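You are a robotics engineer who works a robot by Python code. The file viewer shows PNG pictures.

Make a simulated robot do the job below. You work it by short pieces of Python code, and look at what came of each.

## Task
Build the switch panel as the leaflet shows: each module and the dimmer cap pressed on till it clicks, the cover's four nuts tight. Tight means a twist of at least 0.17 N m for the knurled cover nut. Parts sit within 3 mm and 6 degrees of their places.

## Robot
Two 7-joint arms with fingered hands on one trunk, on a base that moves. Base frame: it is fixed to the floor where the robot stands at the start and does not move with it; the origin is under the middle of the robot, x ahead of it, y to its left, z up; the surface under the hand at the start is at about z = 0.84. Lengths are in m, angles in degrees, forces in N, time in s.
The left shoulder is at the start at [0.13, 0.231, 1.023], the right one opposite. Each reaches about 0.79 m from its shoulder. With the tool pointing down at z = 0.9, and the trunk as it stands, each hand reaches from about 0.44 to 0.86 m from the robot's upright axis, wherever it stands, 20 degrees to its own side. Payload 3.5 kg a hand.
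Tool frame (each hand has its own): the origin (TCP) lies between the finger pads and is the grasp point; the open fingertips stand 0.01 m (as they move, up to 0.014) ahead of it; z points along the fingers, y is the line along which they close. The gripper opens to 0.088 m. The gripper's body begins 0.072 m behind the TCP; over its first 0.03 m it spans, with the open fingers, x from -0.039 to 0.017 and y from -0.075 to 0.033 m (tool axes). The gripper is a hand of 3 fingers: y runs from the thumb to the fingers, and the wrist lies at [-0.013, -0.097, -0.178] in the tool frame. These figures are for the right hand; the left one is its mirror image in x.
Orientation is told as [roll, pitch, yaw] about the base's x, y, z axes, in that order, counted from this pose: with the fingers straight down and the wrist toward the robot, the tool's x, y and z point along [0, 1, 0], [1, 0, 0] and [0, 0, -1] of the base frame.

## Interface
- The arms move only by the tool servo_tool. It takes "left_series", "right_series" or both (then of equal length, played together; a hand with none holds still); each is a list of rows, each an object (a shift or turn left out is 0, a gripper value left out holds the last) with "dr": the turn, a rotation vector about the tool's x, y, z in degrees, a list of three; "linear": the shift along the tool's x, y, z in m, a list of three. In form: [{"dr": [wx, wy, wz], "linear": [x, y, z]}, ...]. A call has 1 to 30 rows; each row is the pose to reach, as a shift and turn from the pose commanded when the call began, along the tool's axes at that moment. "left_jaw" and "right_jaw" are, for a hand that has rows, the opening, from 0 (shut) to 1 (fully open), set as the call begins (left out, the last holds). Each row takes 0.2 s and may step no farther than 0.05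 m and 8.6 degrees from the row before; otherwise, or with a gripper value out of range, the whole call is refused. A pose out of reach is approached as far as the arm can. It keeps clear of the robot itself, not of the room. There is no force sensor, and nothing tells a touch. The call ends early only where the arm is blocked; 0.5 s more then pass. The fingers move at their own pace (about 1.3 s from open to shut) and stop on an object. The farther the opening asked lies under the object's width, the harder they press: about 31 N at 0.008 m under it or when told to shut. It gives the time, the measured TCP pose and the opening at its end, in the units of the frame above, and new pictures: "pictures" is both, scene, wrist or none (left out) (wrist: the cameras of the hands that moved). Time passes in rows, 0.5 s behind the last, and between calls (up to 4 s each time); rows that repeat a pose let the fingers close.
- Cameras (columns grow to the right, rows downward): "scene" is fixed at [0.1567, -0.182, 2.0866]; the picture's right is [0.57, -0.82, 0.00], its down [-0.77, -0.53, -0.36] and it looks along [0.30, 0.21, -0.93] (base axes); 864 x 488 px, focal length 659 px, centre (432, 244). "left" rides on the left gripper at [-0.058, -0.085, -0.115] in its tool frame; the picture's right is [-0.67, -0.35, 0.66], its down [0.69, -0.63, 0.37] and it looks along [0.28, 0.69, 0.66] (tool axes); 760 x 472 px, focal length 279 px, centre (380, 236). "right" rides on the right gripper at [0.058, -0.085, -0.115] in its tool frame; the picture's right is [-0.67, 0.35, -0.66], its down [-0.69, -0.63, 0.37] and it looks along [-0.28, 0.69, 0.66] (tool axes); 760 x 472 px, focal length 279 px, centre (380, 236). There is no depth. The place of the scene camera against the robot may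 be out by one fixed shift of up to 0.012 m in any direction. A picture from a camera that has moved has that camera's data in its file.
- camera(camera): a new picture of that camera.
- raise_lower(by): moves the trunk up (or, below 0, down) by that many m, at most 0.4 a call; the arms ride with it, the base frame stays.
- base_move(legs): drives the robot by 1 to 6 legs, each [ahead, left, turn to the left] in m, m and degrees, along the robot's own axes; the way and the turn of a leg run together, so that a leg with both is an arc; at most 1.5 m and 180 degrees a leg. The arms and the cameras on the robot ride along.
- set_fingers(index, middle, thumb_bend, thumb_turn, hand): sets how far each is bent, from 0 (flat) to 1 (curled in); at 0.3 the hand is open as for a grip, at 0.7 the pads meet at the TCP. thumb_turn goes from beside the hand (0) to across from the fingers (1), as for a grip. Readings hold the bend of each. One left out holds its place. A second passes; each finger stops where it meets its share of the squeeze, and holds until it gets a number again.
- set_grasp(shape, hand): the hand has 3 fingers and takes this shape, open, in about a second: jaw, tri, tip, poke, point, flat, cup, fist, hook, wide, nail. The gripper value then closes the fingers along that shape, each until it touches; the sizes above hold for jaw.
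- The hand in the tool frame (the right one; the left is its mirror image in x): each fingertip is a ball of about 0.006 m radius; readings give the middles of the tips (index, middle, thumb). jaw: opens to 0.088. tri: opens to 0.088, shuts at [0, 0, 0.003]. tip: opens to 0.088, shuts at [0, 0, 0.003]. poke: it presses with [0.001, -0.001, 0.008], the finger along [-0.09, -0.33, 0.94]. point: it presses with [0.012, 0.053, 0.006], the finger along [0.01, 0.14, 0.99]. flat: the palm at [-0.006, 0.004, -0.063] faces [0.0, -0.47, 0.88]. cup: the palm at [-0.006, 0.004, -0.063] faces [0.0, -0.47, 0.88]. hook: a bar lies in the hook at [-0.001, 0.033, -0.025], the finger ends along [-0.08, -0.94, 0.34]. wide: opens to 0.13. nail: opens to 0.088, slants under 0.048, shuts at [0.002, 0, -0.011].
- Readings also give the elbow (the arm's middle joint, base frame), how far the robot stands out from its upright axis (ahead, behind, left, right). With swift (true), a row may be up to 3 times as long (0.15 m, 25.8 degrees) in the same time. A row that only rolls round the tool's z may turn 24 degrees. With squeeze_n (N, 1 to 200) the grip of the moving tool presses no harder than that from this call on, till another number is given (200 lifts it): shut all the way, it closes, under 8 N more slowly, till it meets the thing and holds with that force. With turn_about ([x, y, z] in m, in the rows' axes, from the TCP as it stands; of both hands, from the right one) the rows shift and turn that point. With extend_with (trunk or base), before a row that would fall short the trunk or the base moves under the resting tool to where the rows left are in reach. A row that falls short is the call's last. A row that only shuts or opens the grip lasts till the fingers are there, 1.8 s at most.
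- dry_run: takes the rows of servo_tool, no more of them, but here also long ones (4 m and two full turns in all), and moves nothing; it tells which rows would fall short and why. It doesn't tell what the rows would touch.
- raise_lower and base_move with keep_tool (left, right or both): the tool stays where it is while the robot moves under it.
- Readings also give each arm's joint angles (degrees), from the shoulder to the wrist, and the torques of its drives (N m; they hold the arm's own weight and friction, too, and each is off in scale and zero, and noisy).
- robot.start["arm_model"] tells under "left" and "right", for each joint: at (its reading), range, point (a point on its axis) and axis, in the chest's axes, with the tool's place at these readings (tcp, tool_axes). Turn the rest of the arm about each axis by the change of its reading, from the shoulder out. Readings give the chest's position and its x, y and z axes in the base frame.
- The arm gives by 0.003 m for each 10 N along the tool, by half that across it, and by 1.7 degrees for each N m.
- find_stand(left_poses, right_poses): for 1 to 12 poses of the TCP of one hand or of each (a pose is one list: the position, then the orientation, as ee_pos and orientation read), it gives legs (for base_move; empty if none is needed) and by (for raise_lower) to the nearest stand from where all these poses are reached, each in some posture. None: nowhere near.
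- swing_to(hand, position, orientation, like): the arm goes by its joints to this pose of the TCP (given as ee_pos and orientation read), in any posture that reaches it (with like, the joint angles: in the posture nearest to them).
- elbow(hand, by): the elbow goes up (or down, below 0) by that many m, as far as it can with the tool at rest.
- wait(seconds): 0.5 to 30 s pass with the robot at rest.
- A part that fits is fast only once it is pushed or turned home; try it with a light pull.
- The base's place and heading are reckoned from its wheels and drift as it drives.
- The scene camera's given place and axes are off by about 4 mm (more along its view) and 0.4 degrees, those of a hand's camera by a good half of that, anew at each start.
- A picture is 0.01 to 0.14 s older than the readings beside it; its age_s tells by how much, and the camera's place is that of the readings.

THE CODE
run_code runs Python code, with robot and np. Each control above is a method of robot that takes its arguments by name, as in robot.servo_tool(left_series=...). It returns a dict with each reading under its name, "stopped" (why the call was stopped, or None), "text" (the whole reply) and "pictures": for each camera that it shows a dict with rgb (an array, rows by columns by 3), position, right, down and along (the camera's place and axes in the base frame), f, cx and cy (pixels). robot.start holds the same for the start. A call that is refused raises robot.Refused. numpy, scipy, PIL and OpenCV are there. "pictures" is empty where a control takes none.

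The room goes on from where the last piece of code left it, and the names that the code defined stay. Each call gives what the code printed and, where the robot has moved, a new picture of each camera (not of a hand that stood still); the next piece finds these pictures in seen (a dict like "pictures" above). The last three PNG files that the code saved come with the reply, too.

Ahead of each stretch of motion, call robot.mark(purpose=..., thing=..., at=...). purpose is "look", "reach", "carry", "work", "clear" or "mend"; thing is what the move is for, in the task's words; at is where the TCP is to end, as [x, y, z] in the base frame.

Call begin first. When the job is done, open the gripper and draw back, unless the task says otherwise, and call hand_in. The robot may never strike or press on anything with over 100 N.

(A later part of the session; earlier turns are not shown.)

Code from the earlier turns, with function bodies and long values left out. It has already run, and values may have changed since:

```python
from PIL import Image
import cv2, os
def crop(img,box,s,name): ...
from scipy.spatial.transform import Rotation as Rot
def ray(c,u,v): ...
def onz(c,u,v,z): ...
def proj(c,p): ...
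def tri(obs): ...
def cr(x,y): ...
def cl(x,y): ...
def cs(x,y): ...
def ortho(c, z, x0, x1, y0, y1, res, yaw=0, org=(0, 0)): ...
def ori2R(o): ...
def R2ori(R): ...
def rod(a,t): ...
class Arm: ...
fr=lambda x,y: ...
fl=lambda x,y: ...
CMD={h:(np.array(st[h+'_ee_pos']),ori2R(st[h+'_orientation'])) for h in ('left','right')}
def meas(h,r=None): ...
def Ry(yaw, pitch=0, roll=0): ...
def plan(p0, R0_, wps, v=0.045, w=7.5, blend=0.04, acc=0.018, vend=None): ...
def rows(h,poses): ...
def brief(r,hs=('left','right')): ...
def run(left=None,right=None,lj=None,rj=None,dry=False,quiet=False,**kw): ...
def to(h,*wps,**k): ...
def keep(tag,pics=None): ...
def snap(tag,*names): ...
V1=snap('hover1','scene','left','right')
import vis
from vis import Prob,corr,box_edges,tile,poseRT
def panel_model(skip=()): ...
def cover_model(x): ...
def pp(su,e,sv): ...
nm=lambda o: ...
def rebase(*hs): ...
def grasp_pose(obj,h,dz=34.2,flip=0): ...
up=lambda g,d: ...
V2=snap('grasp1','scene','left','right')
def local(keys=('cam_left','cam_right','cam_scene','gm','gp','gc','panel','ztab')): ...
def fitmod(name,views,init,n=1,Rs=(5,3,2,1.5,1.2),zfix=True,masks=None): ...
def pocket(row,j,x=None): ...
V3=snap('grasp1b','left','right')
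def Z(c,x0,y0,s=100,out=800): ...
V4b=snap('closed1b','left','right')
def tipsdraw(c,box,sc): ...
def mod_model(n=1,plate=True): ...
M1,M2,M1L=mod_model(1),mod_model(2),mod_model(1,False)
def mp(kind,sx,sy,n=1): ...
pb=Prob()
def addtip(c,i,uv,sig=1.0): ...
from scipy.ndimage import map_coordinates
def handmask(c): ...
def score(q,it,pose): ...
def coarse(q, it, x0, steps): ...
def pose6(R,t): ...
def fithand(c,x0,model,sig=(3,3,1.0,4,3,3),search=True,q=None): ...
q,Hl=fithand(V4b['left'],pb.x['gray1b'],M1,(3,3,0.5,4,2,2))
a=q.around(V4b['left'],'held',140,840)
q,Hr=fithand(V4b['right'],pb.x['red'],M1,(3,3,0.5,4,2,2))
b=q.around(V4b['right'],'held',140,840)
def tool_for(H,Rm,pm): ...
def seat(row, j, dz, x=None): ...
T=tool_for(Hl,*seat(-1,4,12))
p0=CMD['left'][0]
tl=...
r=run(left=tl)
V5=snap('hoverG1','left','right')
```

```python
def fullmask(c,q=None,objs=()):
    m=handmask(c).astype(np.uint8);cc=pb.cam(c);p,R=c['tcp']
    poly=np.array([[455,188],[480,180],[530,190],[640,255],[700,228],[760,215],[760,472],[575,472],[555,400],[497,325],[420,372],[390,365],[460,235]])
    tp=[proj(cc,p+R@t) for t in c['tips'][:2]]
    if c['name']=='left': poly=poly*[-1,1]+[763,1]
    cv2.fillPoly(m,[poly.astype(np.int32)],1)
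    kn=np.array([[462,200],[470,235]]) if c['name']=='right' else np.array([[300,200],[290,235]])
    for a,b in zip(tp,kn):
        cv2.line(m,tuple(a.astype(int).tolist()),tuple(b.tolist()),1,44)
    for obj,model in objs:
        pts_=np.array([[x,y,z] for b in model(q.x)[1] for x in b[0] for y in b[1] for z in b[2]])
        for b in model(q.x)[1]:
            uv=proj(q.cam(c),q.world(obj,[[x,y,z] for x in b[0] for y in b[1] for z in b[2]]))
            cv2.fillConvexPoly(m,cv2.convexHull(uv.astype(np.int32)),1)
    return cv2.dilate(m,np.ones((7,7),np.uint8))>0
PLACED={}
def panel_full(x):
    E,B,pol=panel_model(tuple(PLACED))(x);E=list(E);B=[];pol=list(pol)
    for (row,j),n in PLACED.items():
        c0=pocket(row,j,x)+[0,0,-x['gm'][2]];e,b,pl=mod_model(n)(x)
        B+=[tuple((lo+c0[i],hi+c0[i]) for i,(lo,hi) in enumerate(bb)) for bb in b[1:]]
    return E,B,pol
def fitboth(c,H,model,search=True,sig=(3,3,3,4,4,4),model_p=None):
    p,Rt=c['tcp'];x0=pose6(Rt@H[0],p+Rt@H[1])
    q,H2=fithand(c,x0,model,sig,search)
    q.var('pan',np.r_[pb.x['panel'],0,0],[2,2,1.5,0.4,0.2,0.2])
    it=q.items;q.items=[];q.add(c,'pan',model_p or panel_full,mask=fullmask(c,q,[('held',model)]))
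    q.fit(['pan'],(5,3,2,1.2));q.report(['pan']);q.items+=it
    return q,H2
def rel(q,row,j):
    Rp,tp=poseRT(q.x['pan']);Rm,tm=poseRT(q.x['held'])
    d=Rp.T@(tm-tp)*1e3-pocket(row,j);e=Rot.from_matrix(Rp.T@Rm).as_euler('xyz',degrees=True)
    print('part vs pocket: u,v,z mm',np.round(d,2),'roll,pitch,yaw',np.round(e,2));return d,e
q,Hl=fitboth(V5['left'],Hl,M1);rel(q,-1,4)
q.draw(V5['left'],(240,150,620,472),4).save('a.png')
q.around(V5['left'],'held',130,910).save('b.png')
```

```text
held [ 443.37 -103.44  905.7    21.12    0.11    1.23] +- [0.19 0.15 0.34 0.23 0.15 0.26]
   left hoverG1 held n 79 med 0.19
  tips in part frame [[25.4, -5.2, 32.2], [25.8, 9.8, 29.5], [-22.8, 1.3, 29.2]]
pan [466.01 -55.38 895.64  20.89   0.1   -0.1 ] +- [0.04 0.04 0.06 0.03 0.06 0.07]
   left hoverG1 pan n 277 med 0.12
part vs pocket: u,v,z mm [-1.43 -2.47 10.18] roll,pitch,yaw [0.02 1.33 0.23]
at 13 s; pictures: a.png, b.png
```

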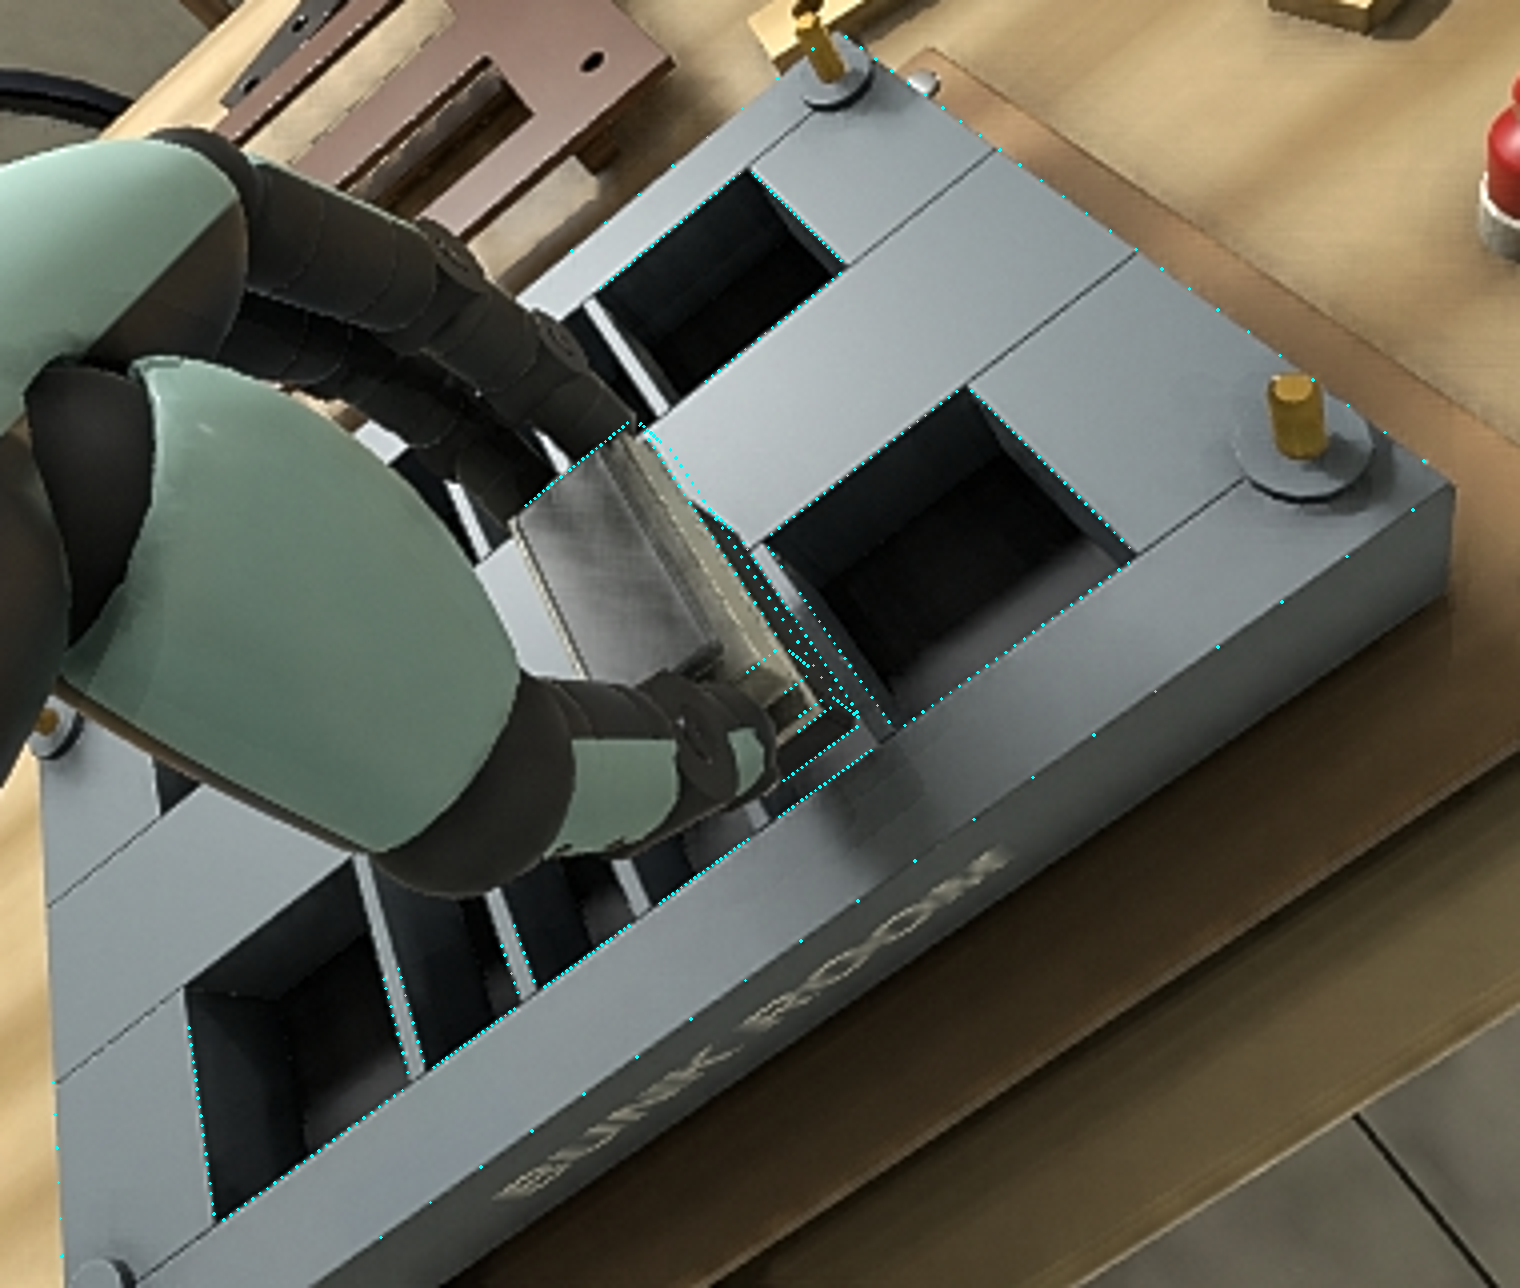

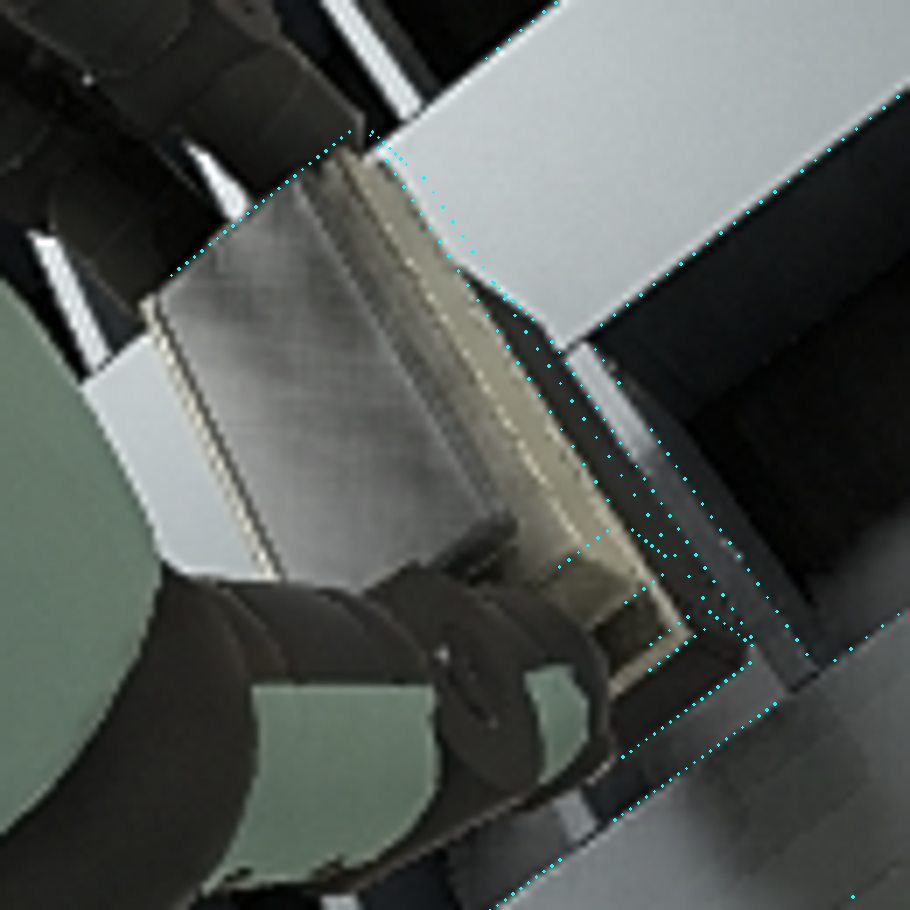

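```python
def ZG(c,x0,y0,s=110,sc=10,gam=0.55,grid=True):
    a=(255*(c['rgb']/255.)**gam).astype(np.uint8)
    im=Image.fromarray(a).crop((x0,y0,x0+s,y0+s)).resize((s*sc,s*sc),Image.BICUBIC);return im
ZG(V5['left'],355,250).save('a.png')
```

```text
at 13 s; pictures: a.png
```

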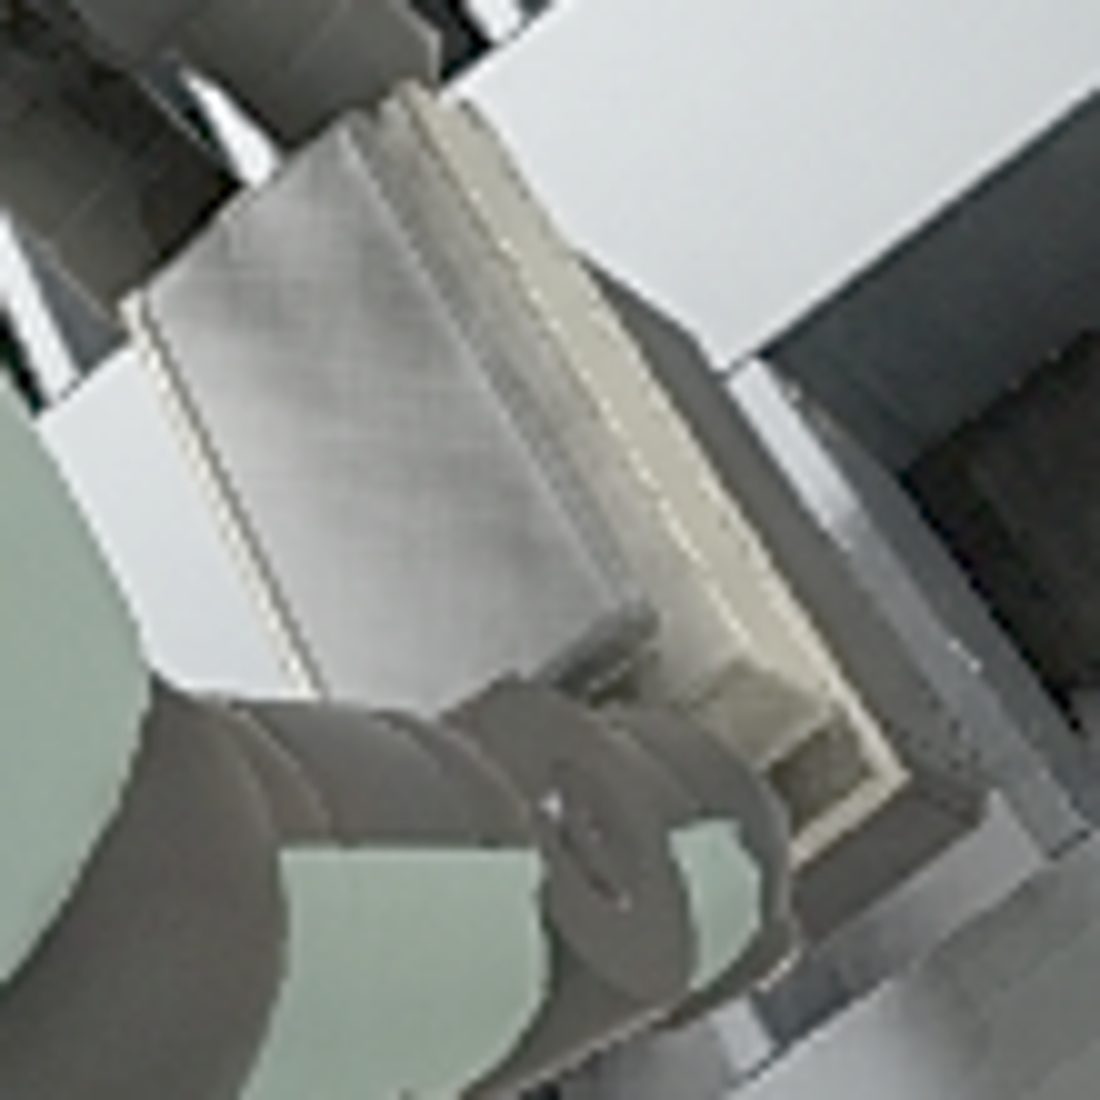

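```python
from scipy.ndimage import gaussian_filter
def lin2(c):
    if '_g' not in c: c['_g']=gaussian_filter((255*(c['rgb']/255.)**0.7).astype(np.float32),(0.5,0.5,0))
    return c['_g']
vis.lin=lin2
def manual(c,H,pts_,x0,y0,sc,n=1):
    p,Rt=c['tcp'];q=local();q.var('held',pose6(Rt@H[0],p+Rt@H[1]),[5,5,5,10,10,10])
    for k,sx,sy,x,y in pts_: q.addpt(c,'held',mp(k,sx,sy,n),(x0+x/sc,y0+y/sc),0.5)
    q.solve(['held'],edges=False);q.report(['held'])
    print([np.round(proj(q.cam(c),q.world('held',f(q.x)))-uv,1).tolist() for _,_,f,uv,_ in q.pts])
    R,t=poseRT(q.x['held']);return Rt.T@R,Rt.T@(t-p)
Hl=manual(V5['left'],Hl,[('top',1,-1,412,80),('top',1,1,117,308),('top',-1,-1,742,657),('fb',-1,-1,838,700),('lipb',-1,-1,912,778),('bot',-1,-1,995,812),('bot',1,-1,690,335),('lipb',1,-1,485,118)],355,250,10)
q,Hl=fitboth(V5['left'],Hl,M1,search=False,sig=(1,1,1,2,2,2));rel(q,-1,4)
q.around(V5['left'],'held',130,910).save('b.png')
```

```text
held [ 443.56 -102.85  905.22   20.33   -4.01    1.04] +- [0.52 0.39 0.88 0.31 0.48 0.43]
[[-1.6, -1.0], [0.5, 0.1], [0.5, -0.4], [0.1, 0.6], [-1.1, 0.3], [0.1, -0.4], [0.0, 0.3], [0.1, 0.1]]
held [ 443.25 -103.7   906.34   20.52   -4.71    0.63] +- [0.17 0.13 0.32 0.16 0.15 0.25]
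   left hoverG1 held n 102 med 0.19
  tips in part frame [[26.0, -7.3, 30.7], [26.2, 7.8, 29.4], [-22.3, -1.2, 28.8]]
pan [466.02 -55.36 895.62  20.88   0.09  -0.09] +- [0.04 0.04 0.06 0.03 0.06 0.07]
   left hoverG1 pan n 277 med 0.11
part vs pocket: u,v,z mm [-1.66 -2.69 10.84] roll,pitch,yaw [-4.8   0.73 -0.36]
at 13 s; pictures: b.png
```

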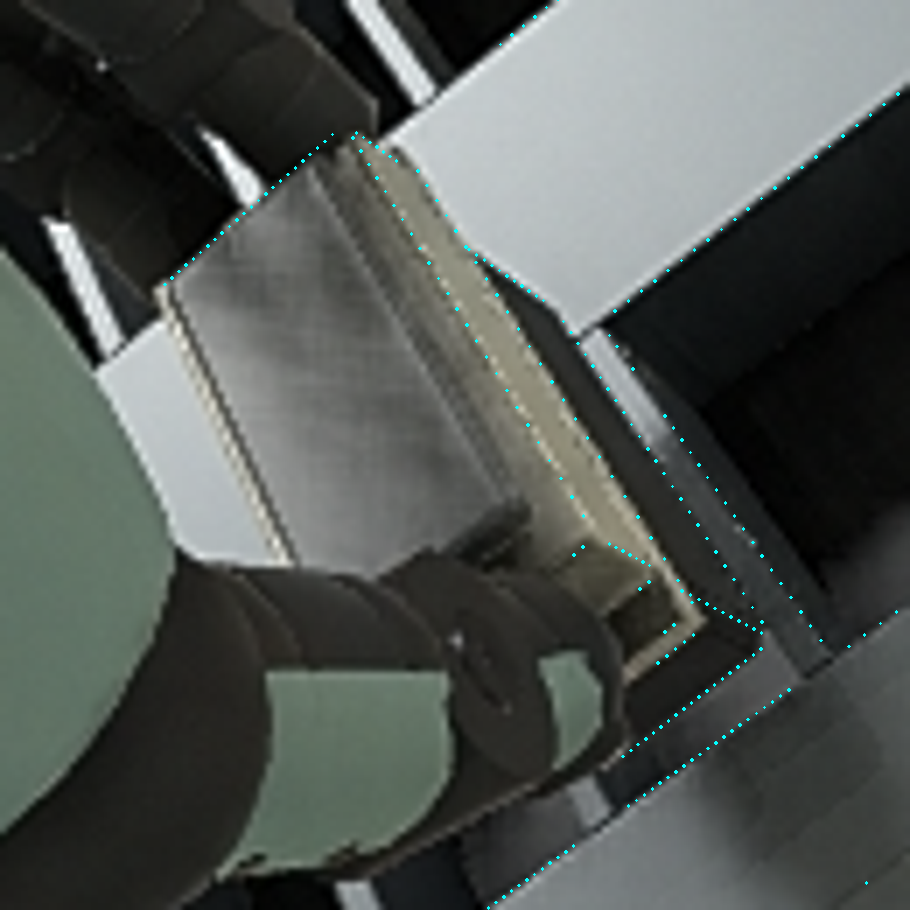

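```python
def mod_model(n=1,plate=True):
    def m(x):
        Lb,Wb,Hb,Ll,Hl,Lf,W,H,Wl=x['gm'];e=(n-1)*x['gp'][0];Wb=Wb+e;W=W+e;Wl=Wl+e
        B=[((-Lb/2,Lb/2),(-Wb/2,Wb/2),(0,Hb)),((-Ll/2,Ll/2),(-Wl/2,Wl/2),(Hb,Hb+Hl)),((-Lf/2,Lf/2),(-W/2,W/2),(Hb+Hl,H))]
        e0,e1,e2=[box_edges(b) for b in B]
        E=[e0[i] for i in (0,2,4,6,8,9,10,11)]+[e1[i] for i in (0,2,4,6,5,7)]+[e2[i] for i in (1,3,5,7,4,6,8,9,10,11)]
        pol=[(0,0,0)]*8+[(0,0,1)]*4+[(0,0,0)]*12
        if plate and n==1:
            Lp,Wp,Hp,Lp2,Wp2=x['gq'];b=((-Lp/2,Lp/2),(-Wp/2,Wp/2),(H,H+Hp));B=B+[b]
            e3=box_edges(b);e4=box_edges(((-Lp2/2,Lp2/2),(-Wp2/2,Wp2/2),(H,H+Hp)))
            E+=[e3[i] for i in (0,2,4,6)]+[e4[i] for i in (1,3,5,7)];pol+=[(0,0,0)]*8
        return E,B,pol
    return m
M1,M2,M1L=mod_model(1),mod_model(2),mod_model(1,False)
def sil(model,q,c,obj):
    # drop the plate's top edges that face the camera (no contrast there)
    R,t=poseRT(q.x[obj]);o=R.T@(q.cam(c)['position']-t)*1e3
    def m(x):
        E,B,pol=model(x)
        if len(E)<=24: return E,B,pol
        drop=[]
        if o[1]<-10: drop.append(28)
        if o[1]>10: drop.append(29)
        drop.append(30 if o[0]<0 else 31)
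        return [e for i,e in enumerate(E) if i not in drop],B,[e for i,e in enumerate(pol) if i not in drop]
    return m
def local(keys=('cam_left','cam_right','cam_scene','gm','gq','gp','gc','panel','ztab')):
    q=Prob()
    for k in keys: q.x[k]=pb.x[k].copy()
    return q
pb.var('gq',[35,17,2.5,35,17],[2,2,1,2,2])
q=local();q.var('gq',pb.x['gq'],[2,2,1,2,2]);q.var('gm',pb.x['gm'],1)
vs=[(V1['left'],'gray1'),(V2['left'],'gray1b'),(V3['left'],'gray1b'),(V1['right'],'red'),(V2['right'],'red'),(V3['right'],'red')]
fr_=['gq','gm']
for i,(c,o) in enumerate(vs):
    k='o%d'%i;q.var(k,pb.x[o],[3,3,0.5,2]);fr_.append(k);q.add(c,k,sil(M1,q,c,k),mask=handmask(c))
q.fit(fr_,(2.5,1.5,1.2));q.report(fr_)
tile([q.around(c,'o%d'%i,120 if i%3 else 90,600) for i,(c,o) in enumerate(vs)],3).save('a.png')
```

```text
gq [33.83 15.84  4.29 33.34 16.17] +- [0.13 0.09 0.13 0.26 0.09]
gm [36.42 17.7  22.94 48.24  3.13 41.34 21.61 35.87 21.23] +- [0.17 0.1  0.18 0.13 0.09 0.09 0.05 0.14 0.11]
o0 [755.66 210.1  844.67  46.67] +- [0.06 0.18 0.35 0.17]
o1 [804.61 176.92 843.44  47.4 ] +- [0.12 0.14 0.27 0.15]
o2 [805.08 175.88 843.98  47.49] +- [0.06 0.16 0.26 0.12]
o3 [ 624.3  -333.55  842.82   10.43] +- [0.22 0.1  0.38 0.19]
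o4 [ 624.66 -334.27  841.48   10.5 ] +- [0.18 0.08 0.25 0.12]
o5 [ 623.84 -333.6   843.37   10.32] +- [0.18 0.08 0.24 0.12]
   left hover1 o0 n 174 med 0.17
   left grasp1 o1 n 173 med 0.16
   left grasp1b o2 n 208 med 0.16
   right hover1 o3 n 159 med 0.1
   right grasp1 o4 n 225 med 0.13
   right grasp1b o5 n 223 med 0.14
at 13 s; pictures: a.png
```

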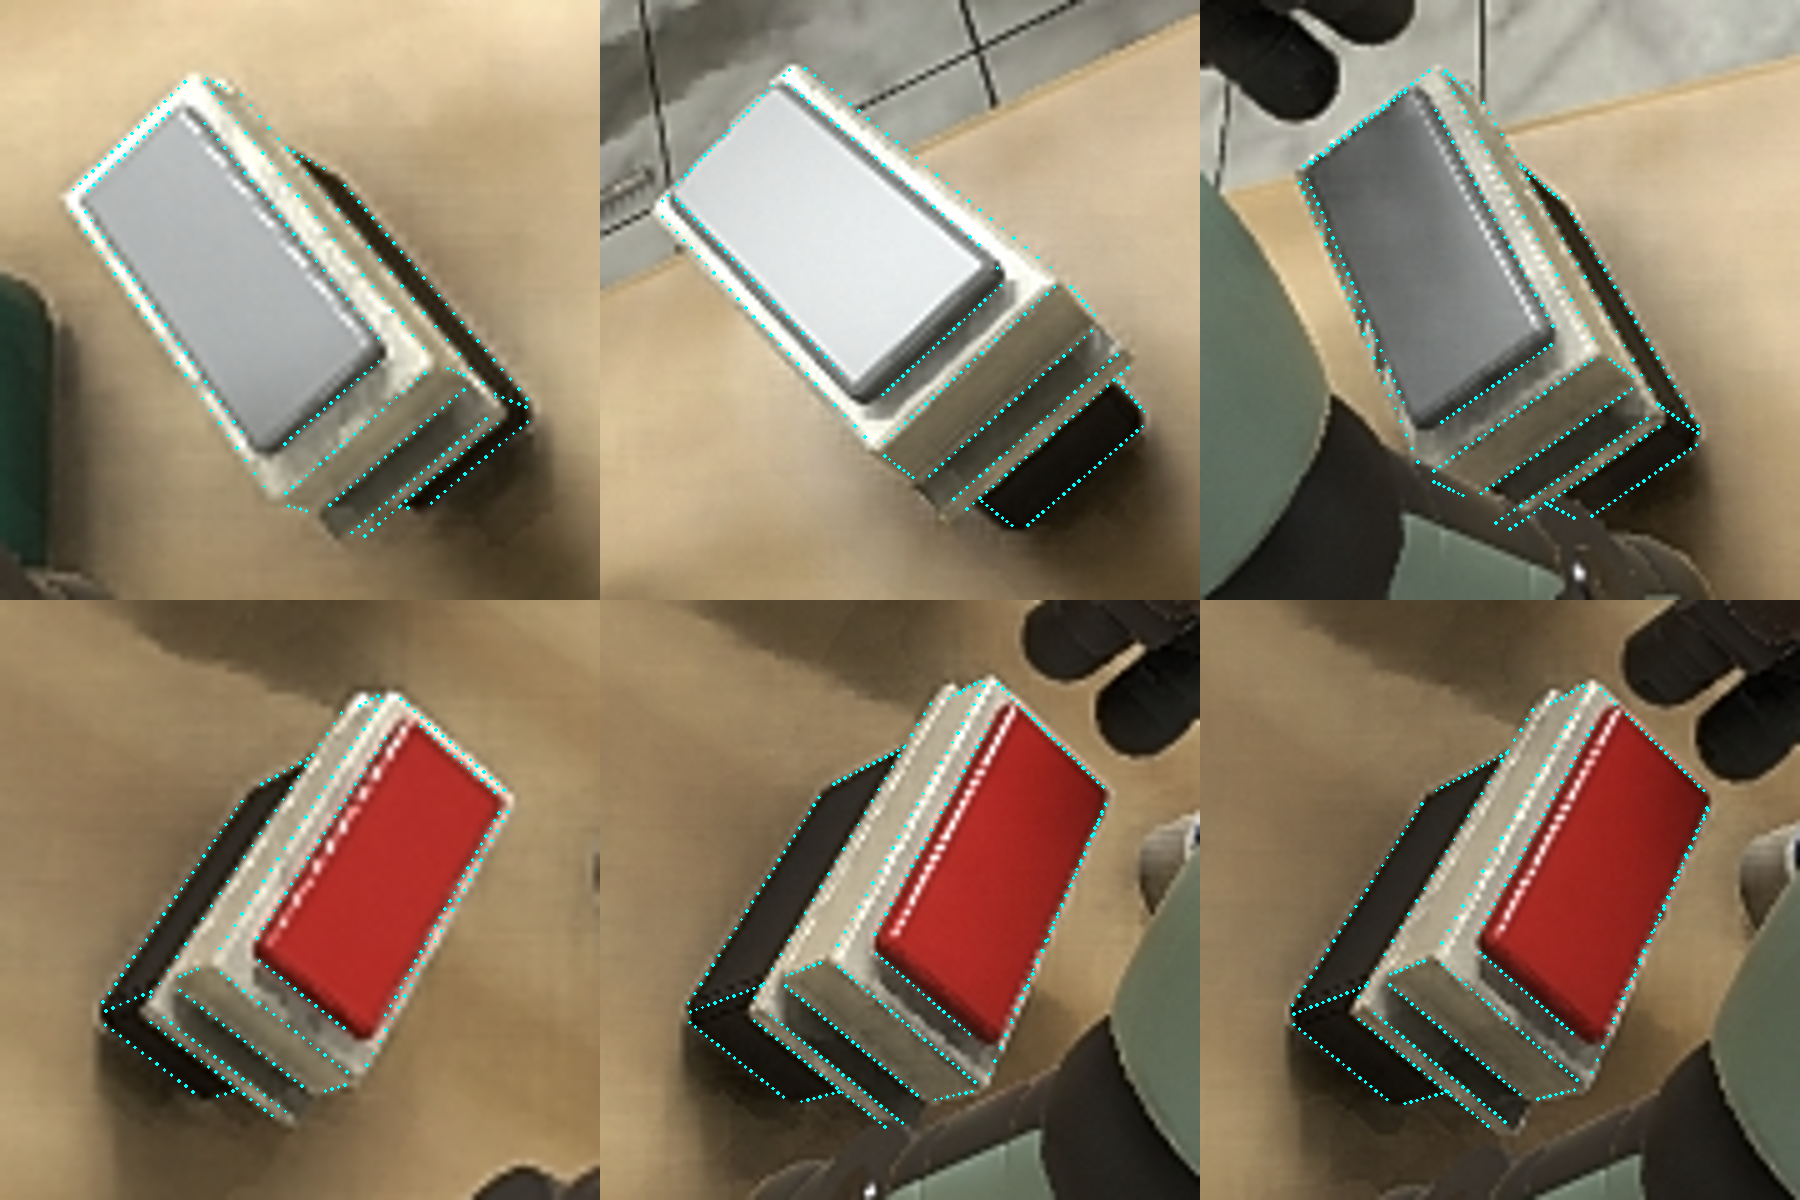

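```python
def mod_model(n=1,plate=True):
    def m(x):
        Lb,Wb,Hb,Ll,Hl,Lf,W,H,Wl=x['gm'];e=(n-1)*x['gp'][0];Wb=Wb+e;W=W+e;Wl=Wl+e
        B=[((-Lb/2,Lb/2),(-Wb/2,Wb/2),(0,Hb)),((-Ll/2,Ll/2),(-Wl/2,Wl/2),(Hb,Hb+Hl)),((-Lf/2,Lf/2),(-W/2,W/2),(Hb+Hl,H))]
        e0,e1,e2=[box_edges(b) for b in B]
        E=[e0[i] for i in (0,2,4,6,8,9,10,11)]+[e1[i] for i in (0,2,4,6,5,7)]+[e2[i] for i in (1,3,5,7,4,6,8,9,10,11)]
        pol=[(0,0,0)]*8+[(0,0,1)]*4+[(0,0,0)]*12
        if plate and n==1:
            Lp,Wp,z0,z1,tl=x['gq'];b=((-Lp/2,Lp/2),(-Wp/2,Wp/2),(H+z0,H+z1));B=B+[((-Lp/2+.4,Lp/2-.4),(-Wp/2+.4,Wp/2-.4),(H,H+z1-abs(tl)-.1))]
            e3=np.array(box_edges(b));e3[...,2]-=e3[...,0]/(Lp/2)*tl
            E+=[e3[i] for i in (0,2,4,6,1,3,5,7)];pol+=[(0,0,0)]*8
        return E,B,pol
    return m
M1,M2,M1L=mod_model(1),mod_model(2),mod_model(1,False)
def sil(model,q,c,obj):
    R,t=poseRT(q.x[obj]);o=R.T@(q.cam(c)['position']-t)*1e3
    def m(x):
        E,B,pol=model(x)
        if len(E)<=24: return E,B,pol
        drop=[]
        if o[1]<-10: drop+=[28,25]
        if o[1]>10: drop+=[29,24]
        drop+=[30,27] if o[0]<0 else [31,26]
        return [e for i,e in enumerate(E) if i not in drop],B,[e for i,e in enumerate(pol) if i not in drop]
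    return m
pb.var('gq',[33.5,16,1.0,3.8,0.8],[2,2,1,1,1])
q=local();q.var('gq',pb.x['gq'],[2,2,1,1,1]);q.var('gm',pb.x['gm'],1)
vs=[(V1['left'],'gray1'),(V2['left'],'gray1b'),(V3['left'],'gray1b'),(V1['right'],'red'),(V2['right'],'red'),(V3['right'],'red')]
fr_=['gq','gm']
for i,(c,o) in enumerate(vs):
    k='o%d'%i;q.var(k,pb.x[o],[3,3,0.5,2]);fr_.append(k);q.add(c,k,sil(M1,q,c,k),mask=handmask(c))
q.fit(fr_,(2,1.5,1.2));q.report(fr_)
tile([q.around(c,'o%d'%i,120 if i%3 else 90,600) for i,(c,o) in enumerate(vs)],3).save('a.png')
pb.x['gq']=q.x['gq'].copy();pb.x['gm']=q.x['gm'].copy()
def fithand(c,x0,model,sig=(3,3,1.0,4,3,3),search=True,q=None,Rs=(3,2,1.5,1.2)):
    q=q or local();x0=np.r_[x0,np.zeros(6-len(x0))];q.var('held',x0,sig);q.items=[];q.add(c,'held',sil(model,q,c,'held'),mask=handmask(c))
    if search:
        a=np.radians(x0[3]);ex=np.array([np.cos(a),np.sin(a),0,0,0,0]);ey=np.array([-np.sin(a),np.cos(a),0,0,0,0])
        coarse(q,q.items[0],x0,[(ex,np.arange(-4,4.1,1)),(ey,np.arange(-2,2.1,1)),([0,0,0,1,0,0],[-4,0,4]),(ey*0.54+[0,0,0,0,1,0],[-3,0,3])])
    q.fit(['held'],Rs);q.report(['held'])
    R,t=poseRT(q.x['held']);p,Rt=c['tcp']
    print('  tips in part frame',np.round(((p+c['tips']@Rt.T)-t)@R*1e3,1).tolist())
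    return q,(Rt.T@R,Rt.T@(t-p))
q,Hl=fitboth(V5['left'],Hl,M1,search=False,sig=(3,3,3,4,4,4));rel(q,-1,4)
q.around(V5['left'],'held',130,910).save('b.png')
```

```text
gq [32.77 16.43  1.38  4.38 -0.05] +- [0.19 0.06 0.11 0.09 0.11]
gm [36.69 17.51 22.92 48.46  3.11 41.55 21.48 35.85 21.02] +- [0.17 0.1  0.18 0.12 0.09 0.09 0.05 0.14 0.1 ]
o0 [755.8  210.18 844.59  46.68] +- [0.06 0.18 0.35 0.18]
o1 [804.65 176.98 843.57  47.39] +- [0.12 0.13 0.25 0.14]
o2 [805.21 175.88 844.1   47.52] +- [0.06 0.17 0.26 0.12]
o3 [ 624.37 -333.36  843.     10.48] +- [0.22 0.09 0.37 0.19]
o4 [ 624.86 -334.19  841.28   10.39] +- [0.17 0.08 0.25 0.12]
o5 [ 624.01 -333.53  843.22   10.25] +- [0.18 0.08 0.24 0.12]
   left hover1 o0 n 171 med 0.18
   left grasp1 o1 n 217 med 0.23
   left grasp1b o2 n 207 med 0.16
   right hover1 o3 n 160 med 0.1
   right grasp1 o4 n 223 med 0.11
   right grasp1b o5 n 218 med 0.1
held [ 443.49 -103.7   906.05   20.53   -4.49    0.69] +- [0.14 0.11 0.24 0.16 0.15 0.25]
   left hoverG1 held n 149 med 0.26
  tips in part frame [[25.8, -7.1, 31.1], [26.0, 8.0, 29.6], [-22.5, -1.0, 29.1]]
pan [466.03 -55.37 895.62  20.89   0.09  -0.1 ] +- [0.04 0.04 0.06 0.03 0.06 0.07]
   left hoverG1 pan n 274 med 0.11
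part vs pocket: u,v,z mm [-1.43 -2.76 10.55] roll,pitch,yaw [-4.58  0.79 -0.36]
at 13 s; pictures: a.png, b.png
```

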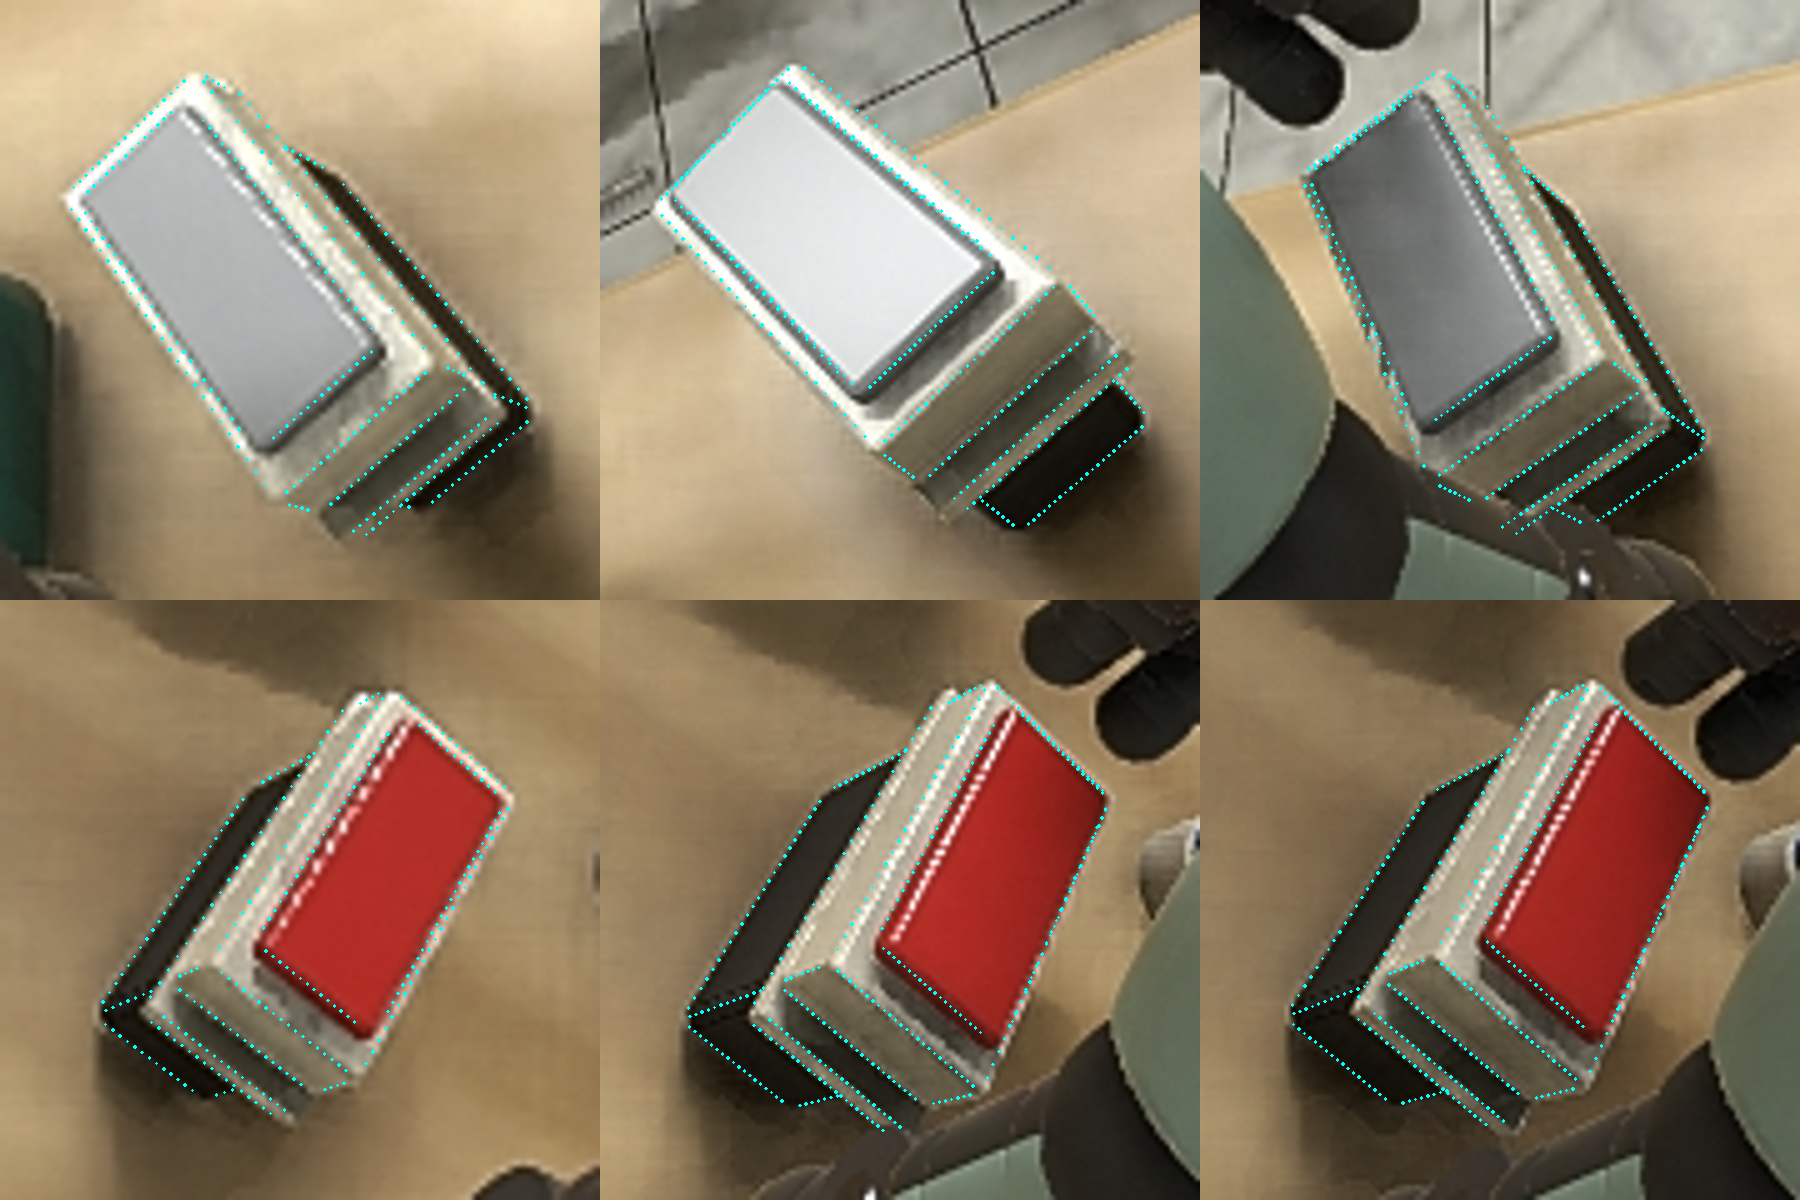

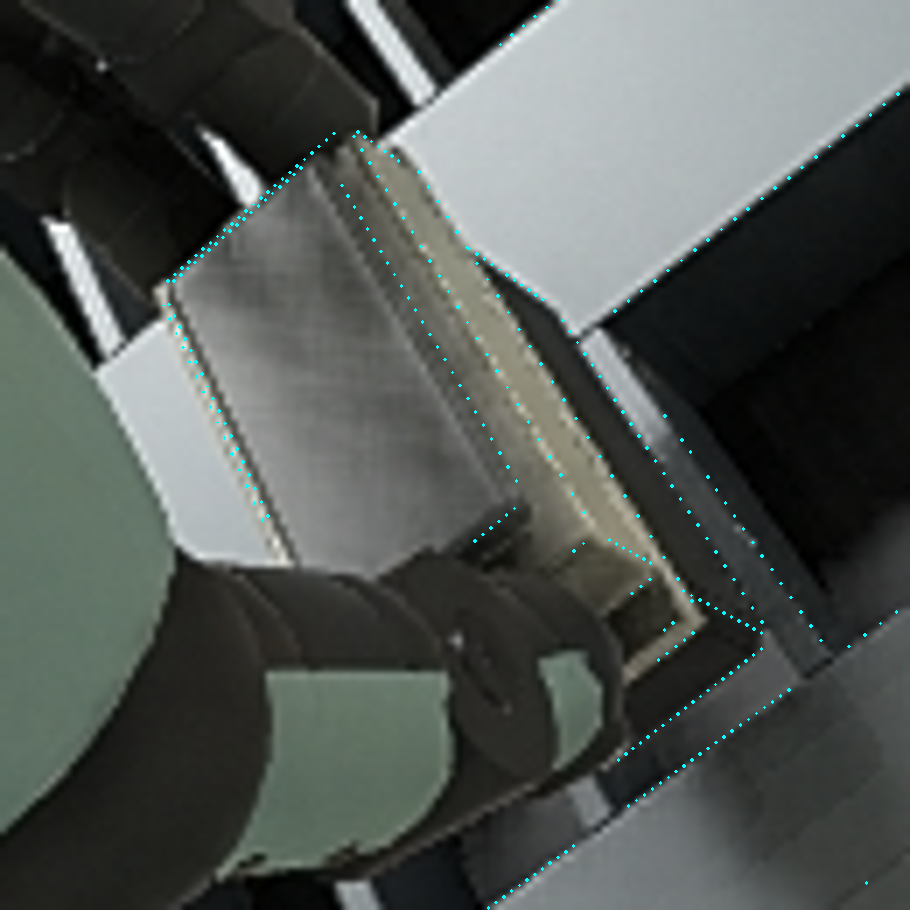

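```python
pb.x['gq']=np.array([33.8,16,0.8,3.0,0.3]);pb.x['gm']=np.array([36.6,17.8,23.1,48.6,3.0,41.6,21.6,35.8,21.7])
def mod_model(n=1,plate=True):
    def m(x):
        Lb,Wb,Hb,Ll,Hl,Lf,W,H,Wl=x['gm'];e=(n-1)*x['gp'][0];Wb=Wb+e;W=W+e;Wl=Wl+e
        B=[((-Lb/2,Lb/2),(-Wb/2,Wb/2),(0,Hb)),((-Ll/2,Ll/2),(-Wl/2,Wl/2),(Hb,Hb+Hl)),((-Lf/2,Lf/2),(-W/2,W/2),(Hb+Hl,H))]
        e0,e1,e2=[box_edges(b) for b in B]
        E=[e0[i] for i in (0,2,4,6,8,9,10,11)]+[e1[i] for i in (0,2,4,6,5,7)]+[e2[i] for i in (1,3,5,7,4,6,8,9,10,11)]
        pol=[(0,0,0)]*8+[(0,0,1)]*4+[(0,0,0)]*12
        if plate and n==1: B=B+[((-17,17),(-8,8),(H-.3,H+2.6))]
        return E,B,pol
    return m
M1,M2,M1L=mod_model(1),mod_model(2),mod_model(1,False)
q,Hl=fitboth(V5['left'],Hl,M1,search=False,sig=(3,3,3,4,4,4));rel(q,-1,4)
def shift_cmd(h,q,row,j,dz,du=0,dv=0):
    # rigid motion that takes the held part to its seat (dz above the grid), applied to the commanded pose
    Rp,tp=poseRT(q.x['pan']);Rm,tm=poseRT(q.x['held'])
    Rd=Rp@Rm.T;tt=tp+Rp@(pocket(row,j)+[du,dv,dz])*1e-3
    p,R=meas(h);pn=tt+Rd@(p-tm)
    return CMD[h][0]+(pn-p),Rd@CMD[h][1]
T=shift_cmd('left',q,-1,4,2.5,0,-0.2)
robot.mark(purpose='carry',thing='grey blank module',at=T[0].tolist())
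r=run(left=to('left',T,acc=0.004,vend=0.002,w=3),right=[CMD['right']],rj=0.72)
V6=snap('rimG1','left','right')
q,Hl=fitboth(V6['left'],Hl,M1,search=False,sig=(2,2,2,3,3,3));rel(q,-1,4)
a=q.around(V6['left'],'held',130,910)
a.save('a.png');ZG(V6['left'],355,250).save('b.png')
```

```text
held [ 443.33 -103.6   906.23   20.36   -4.59    0.53] +- [0.17 0.13 0.33 0.15 0.15 0.25]
   left hoverG1 held n 101 med 0.15
  tips in part frame [[26.0, -7.3, 30.8], [26.1, 7.9, 29.4], [-22.3, -1.2, 29.0]]
pan [466.03 -55.37 895.62  20.89   0.09  -0.1 ] +- [0.04 0.04 0.06 0.03 0.06 0.07]
   left hoverG1 pan n 274 med 0.11
part vs pocket: u,v,z mm [-1.54 -2.6  10.73] roll,pitch,yaw [-4.69  0.63 -0.52]
left t 15.3 pos [ 0.4487 -0.1001  0.9317] ori [-6.0, -1.2, 19.2] w 0.0295 err mm [ 1.5  0.7 -1.5] q [139.4, 24.9, -85.8, 105.5, 121.0, -113.2, 167.6]
right t 15.3 pos [ 0.6223 -0.3358  0.8777] ori [0.0, 0.1, 10.3] w 0.0637 err mm [-0.4 -1.6  1.3] q [101.0, 90.6, -80.7, 101.1, -110.9, 58.9, -166.5]
left joints allow a turn about the tool's z of: [180.0, -30.0]
right joints allow a turn about the tool's z of: [170.0, 0.0]
held [ 444.94 -100.91  897.4    20.7    -0.16   -0.25] +- [0.18 0.16 0.34 0.15 0.13 0.22]
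   left rimG1 held n 113 med 0.13
  tips in part frame [[27.0, -7.4, 32.4], [27.1, 7.7, 31.0], [-21.3, -1.5, 30.6]]
pan [466.28 -55.93 894.55  20.91  -0.    -0.13] +- [0.04 0.04 0.05 0.03 0.05 0.06]
   left rimG1 pan n 299 med 0.11
part vs pocket: u,v,z mm [ 0.86 -0.07  2.93] roll,pitch,yaw [-0.15 -0.12 -0.21]
at 15 s; pictures: scene, right, left, a.png, b.png
```

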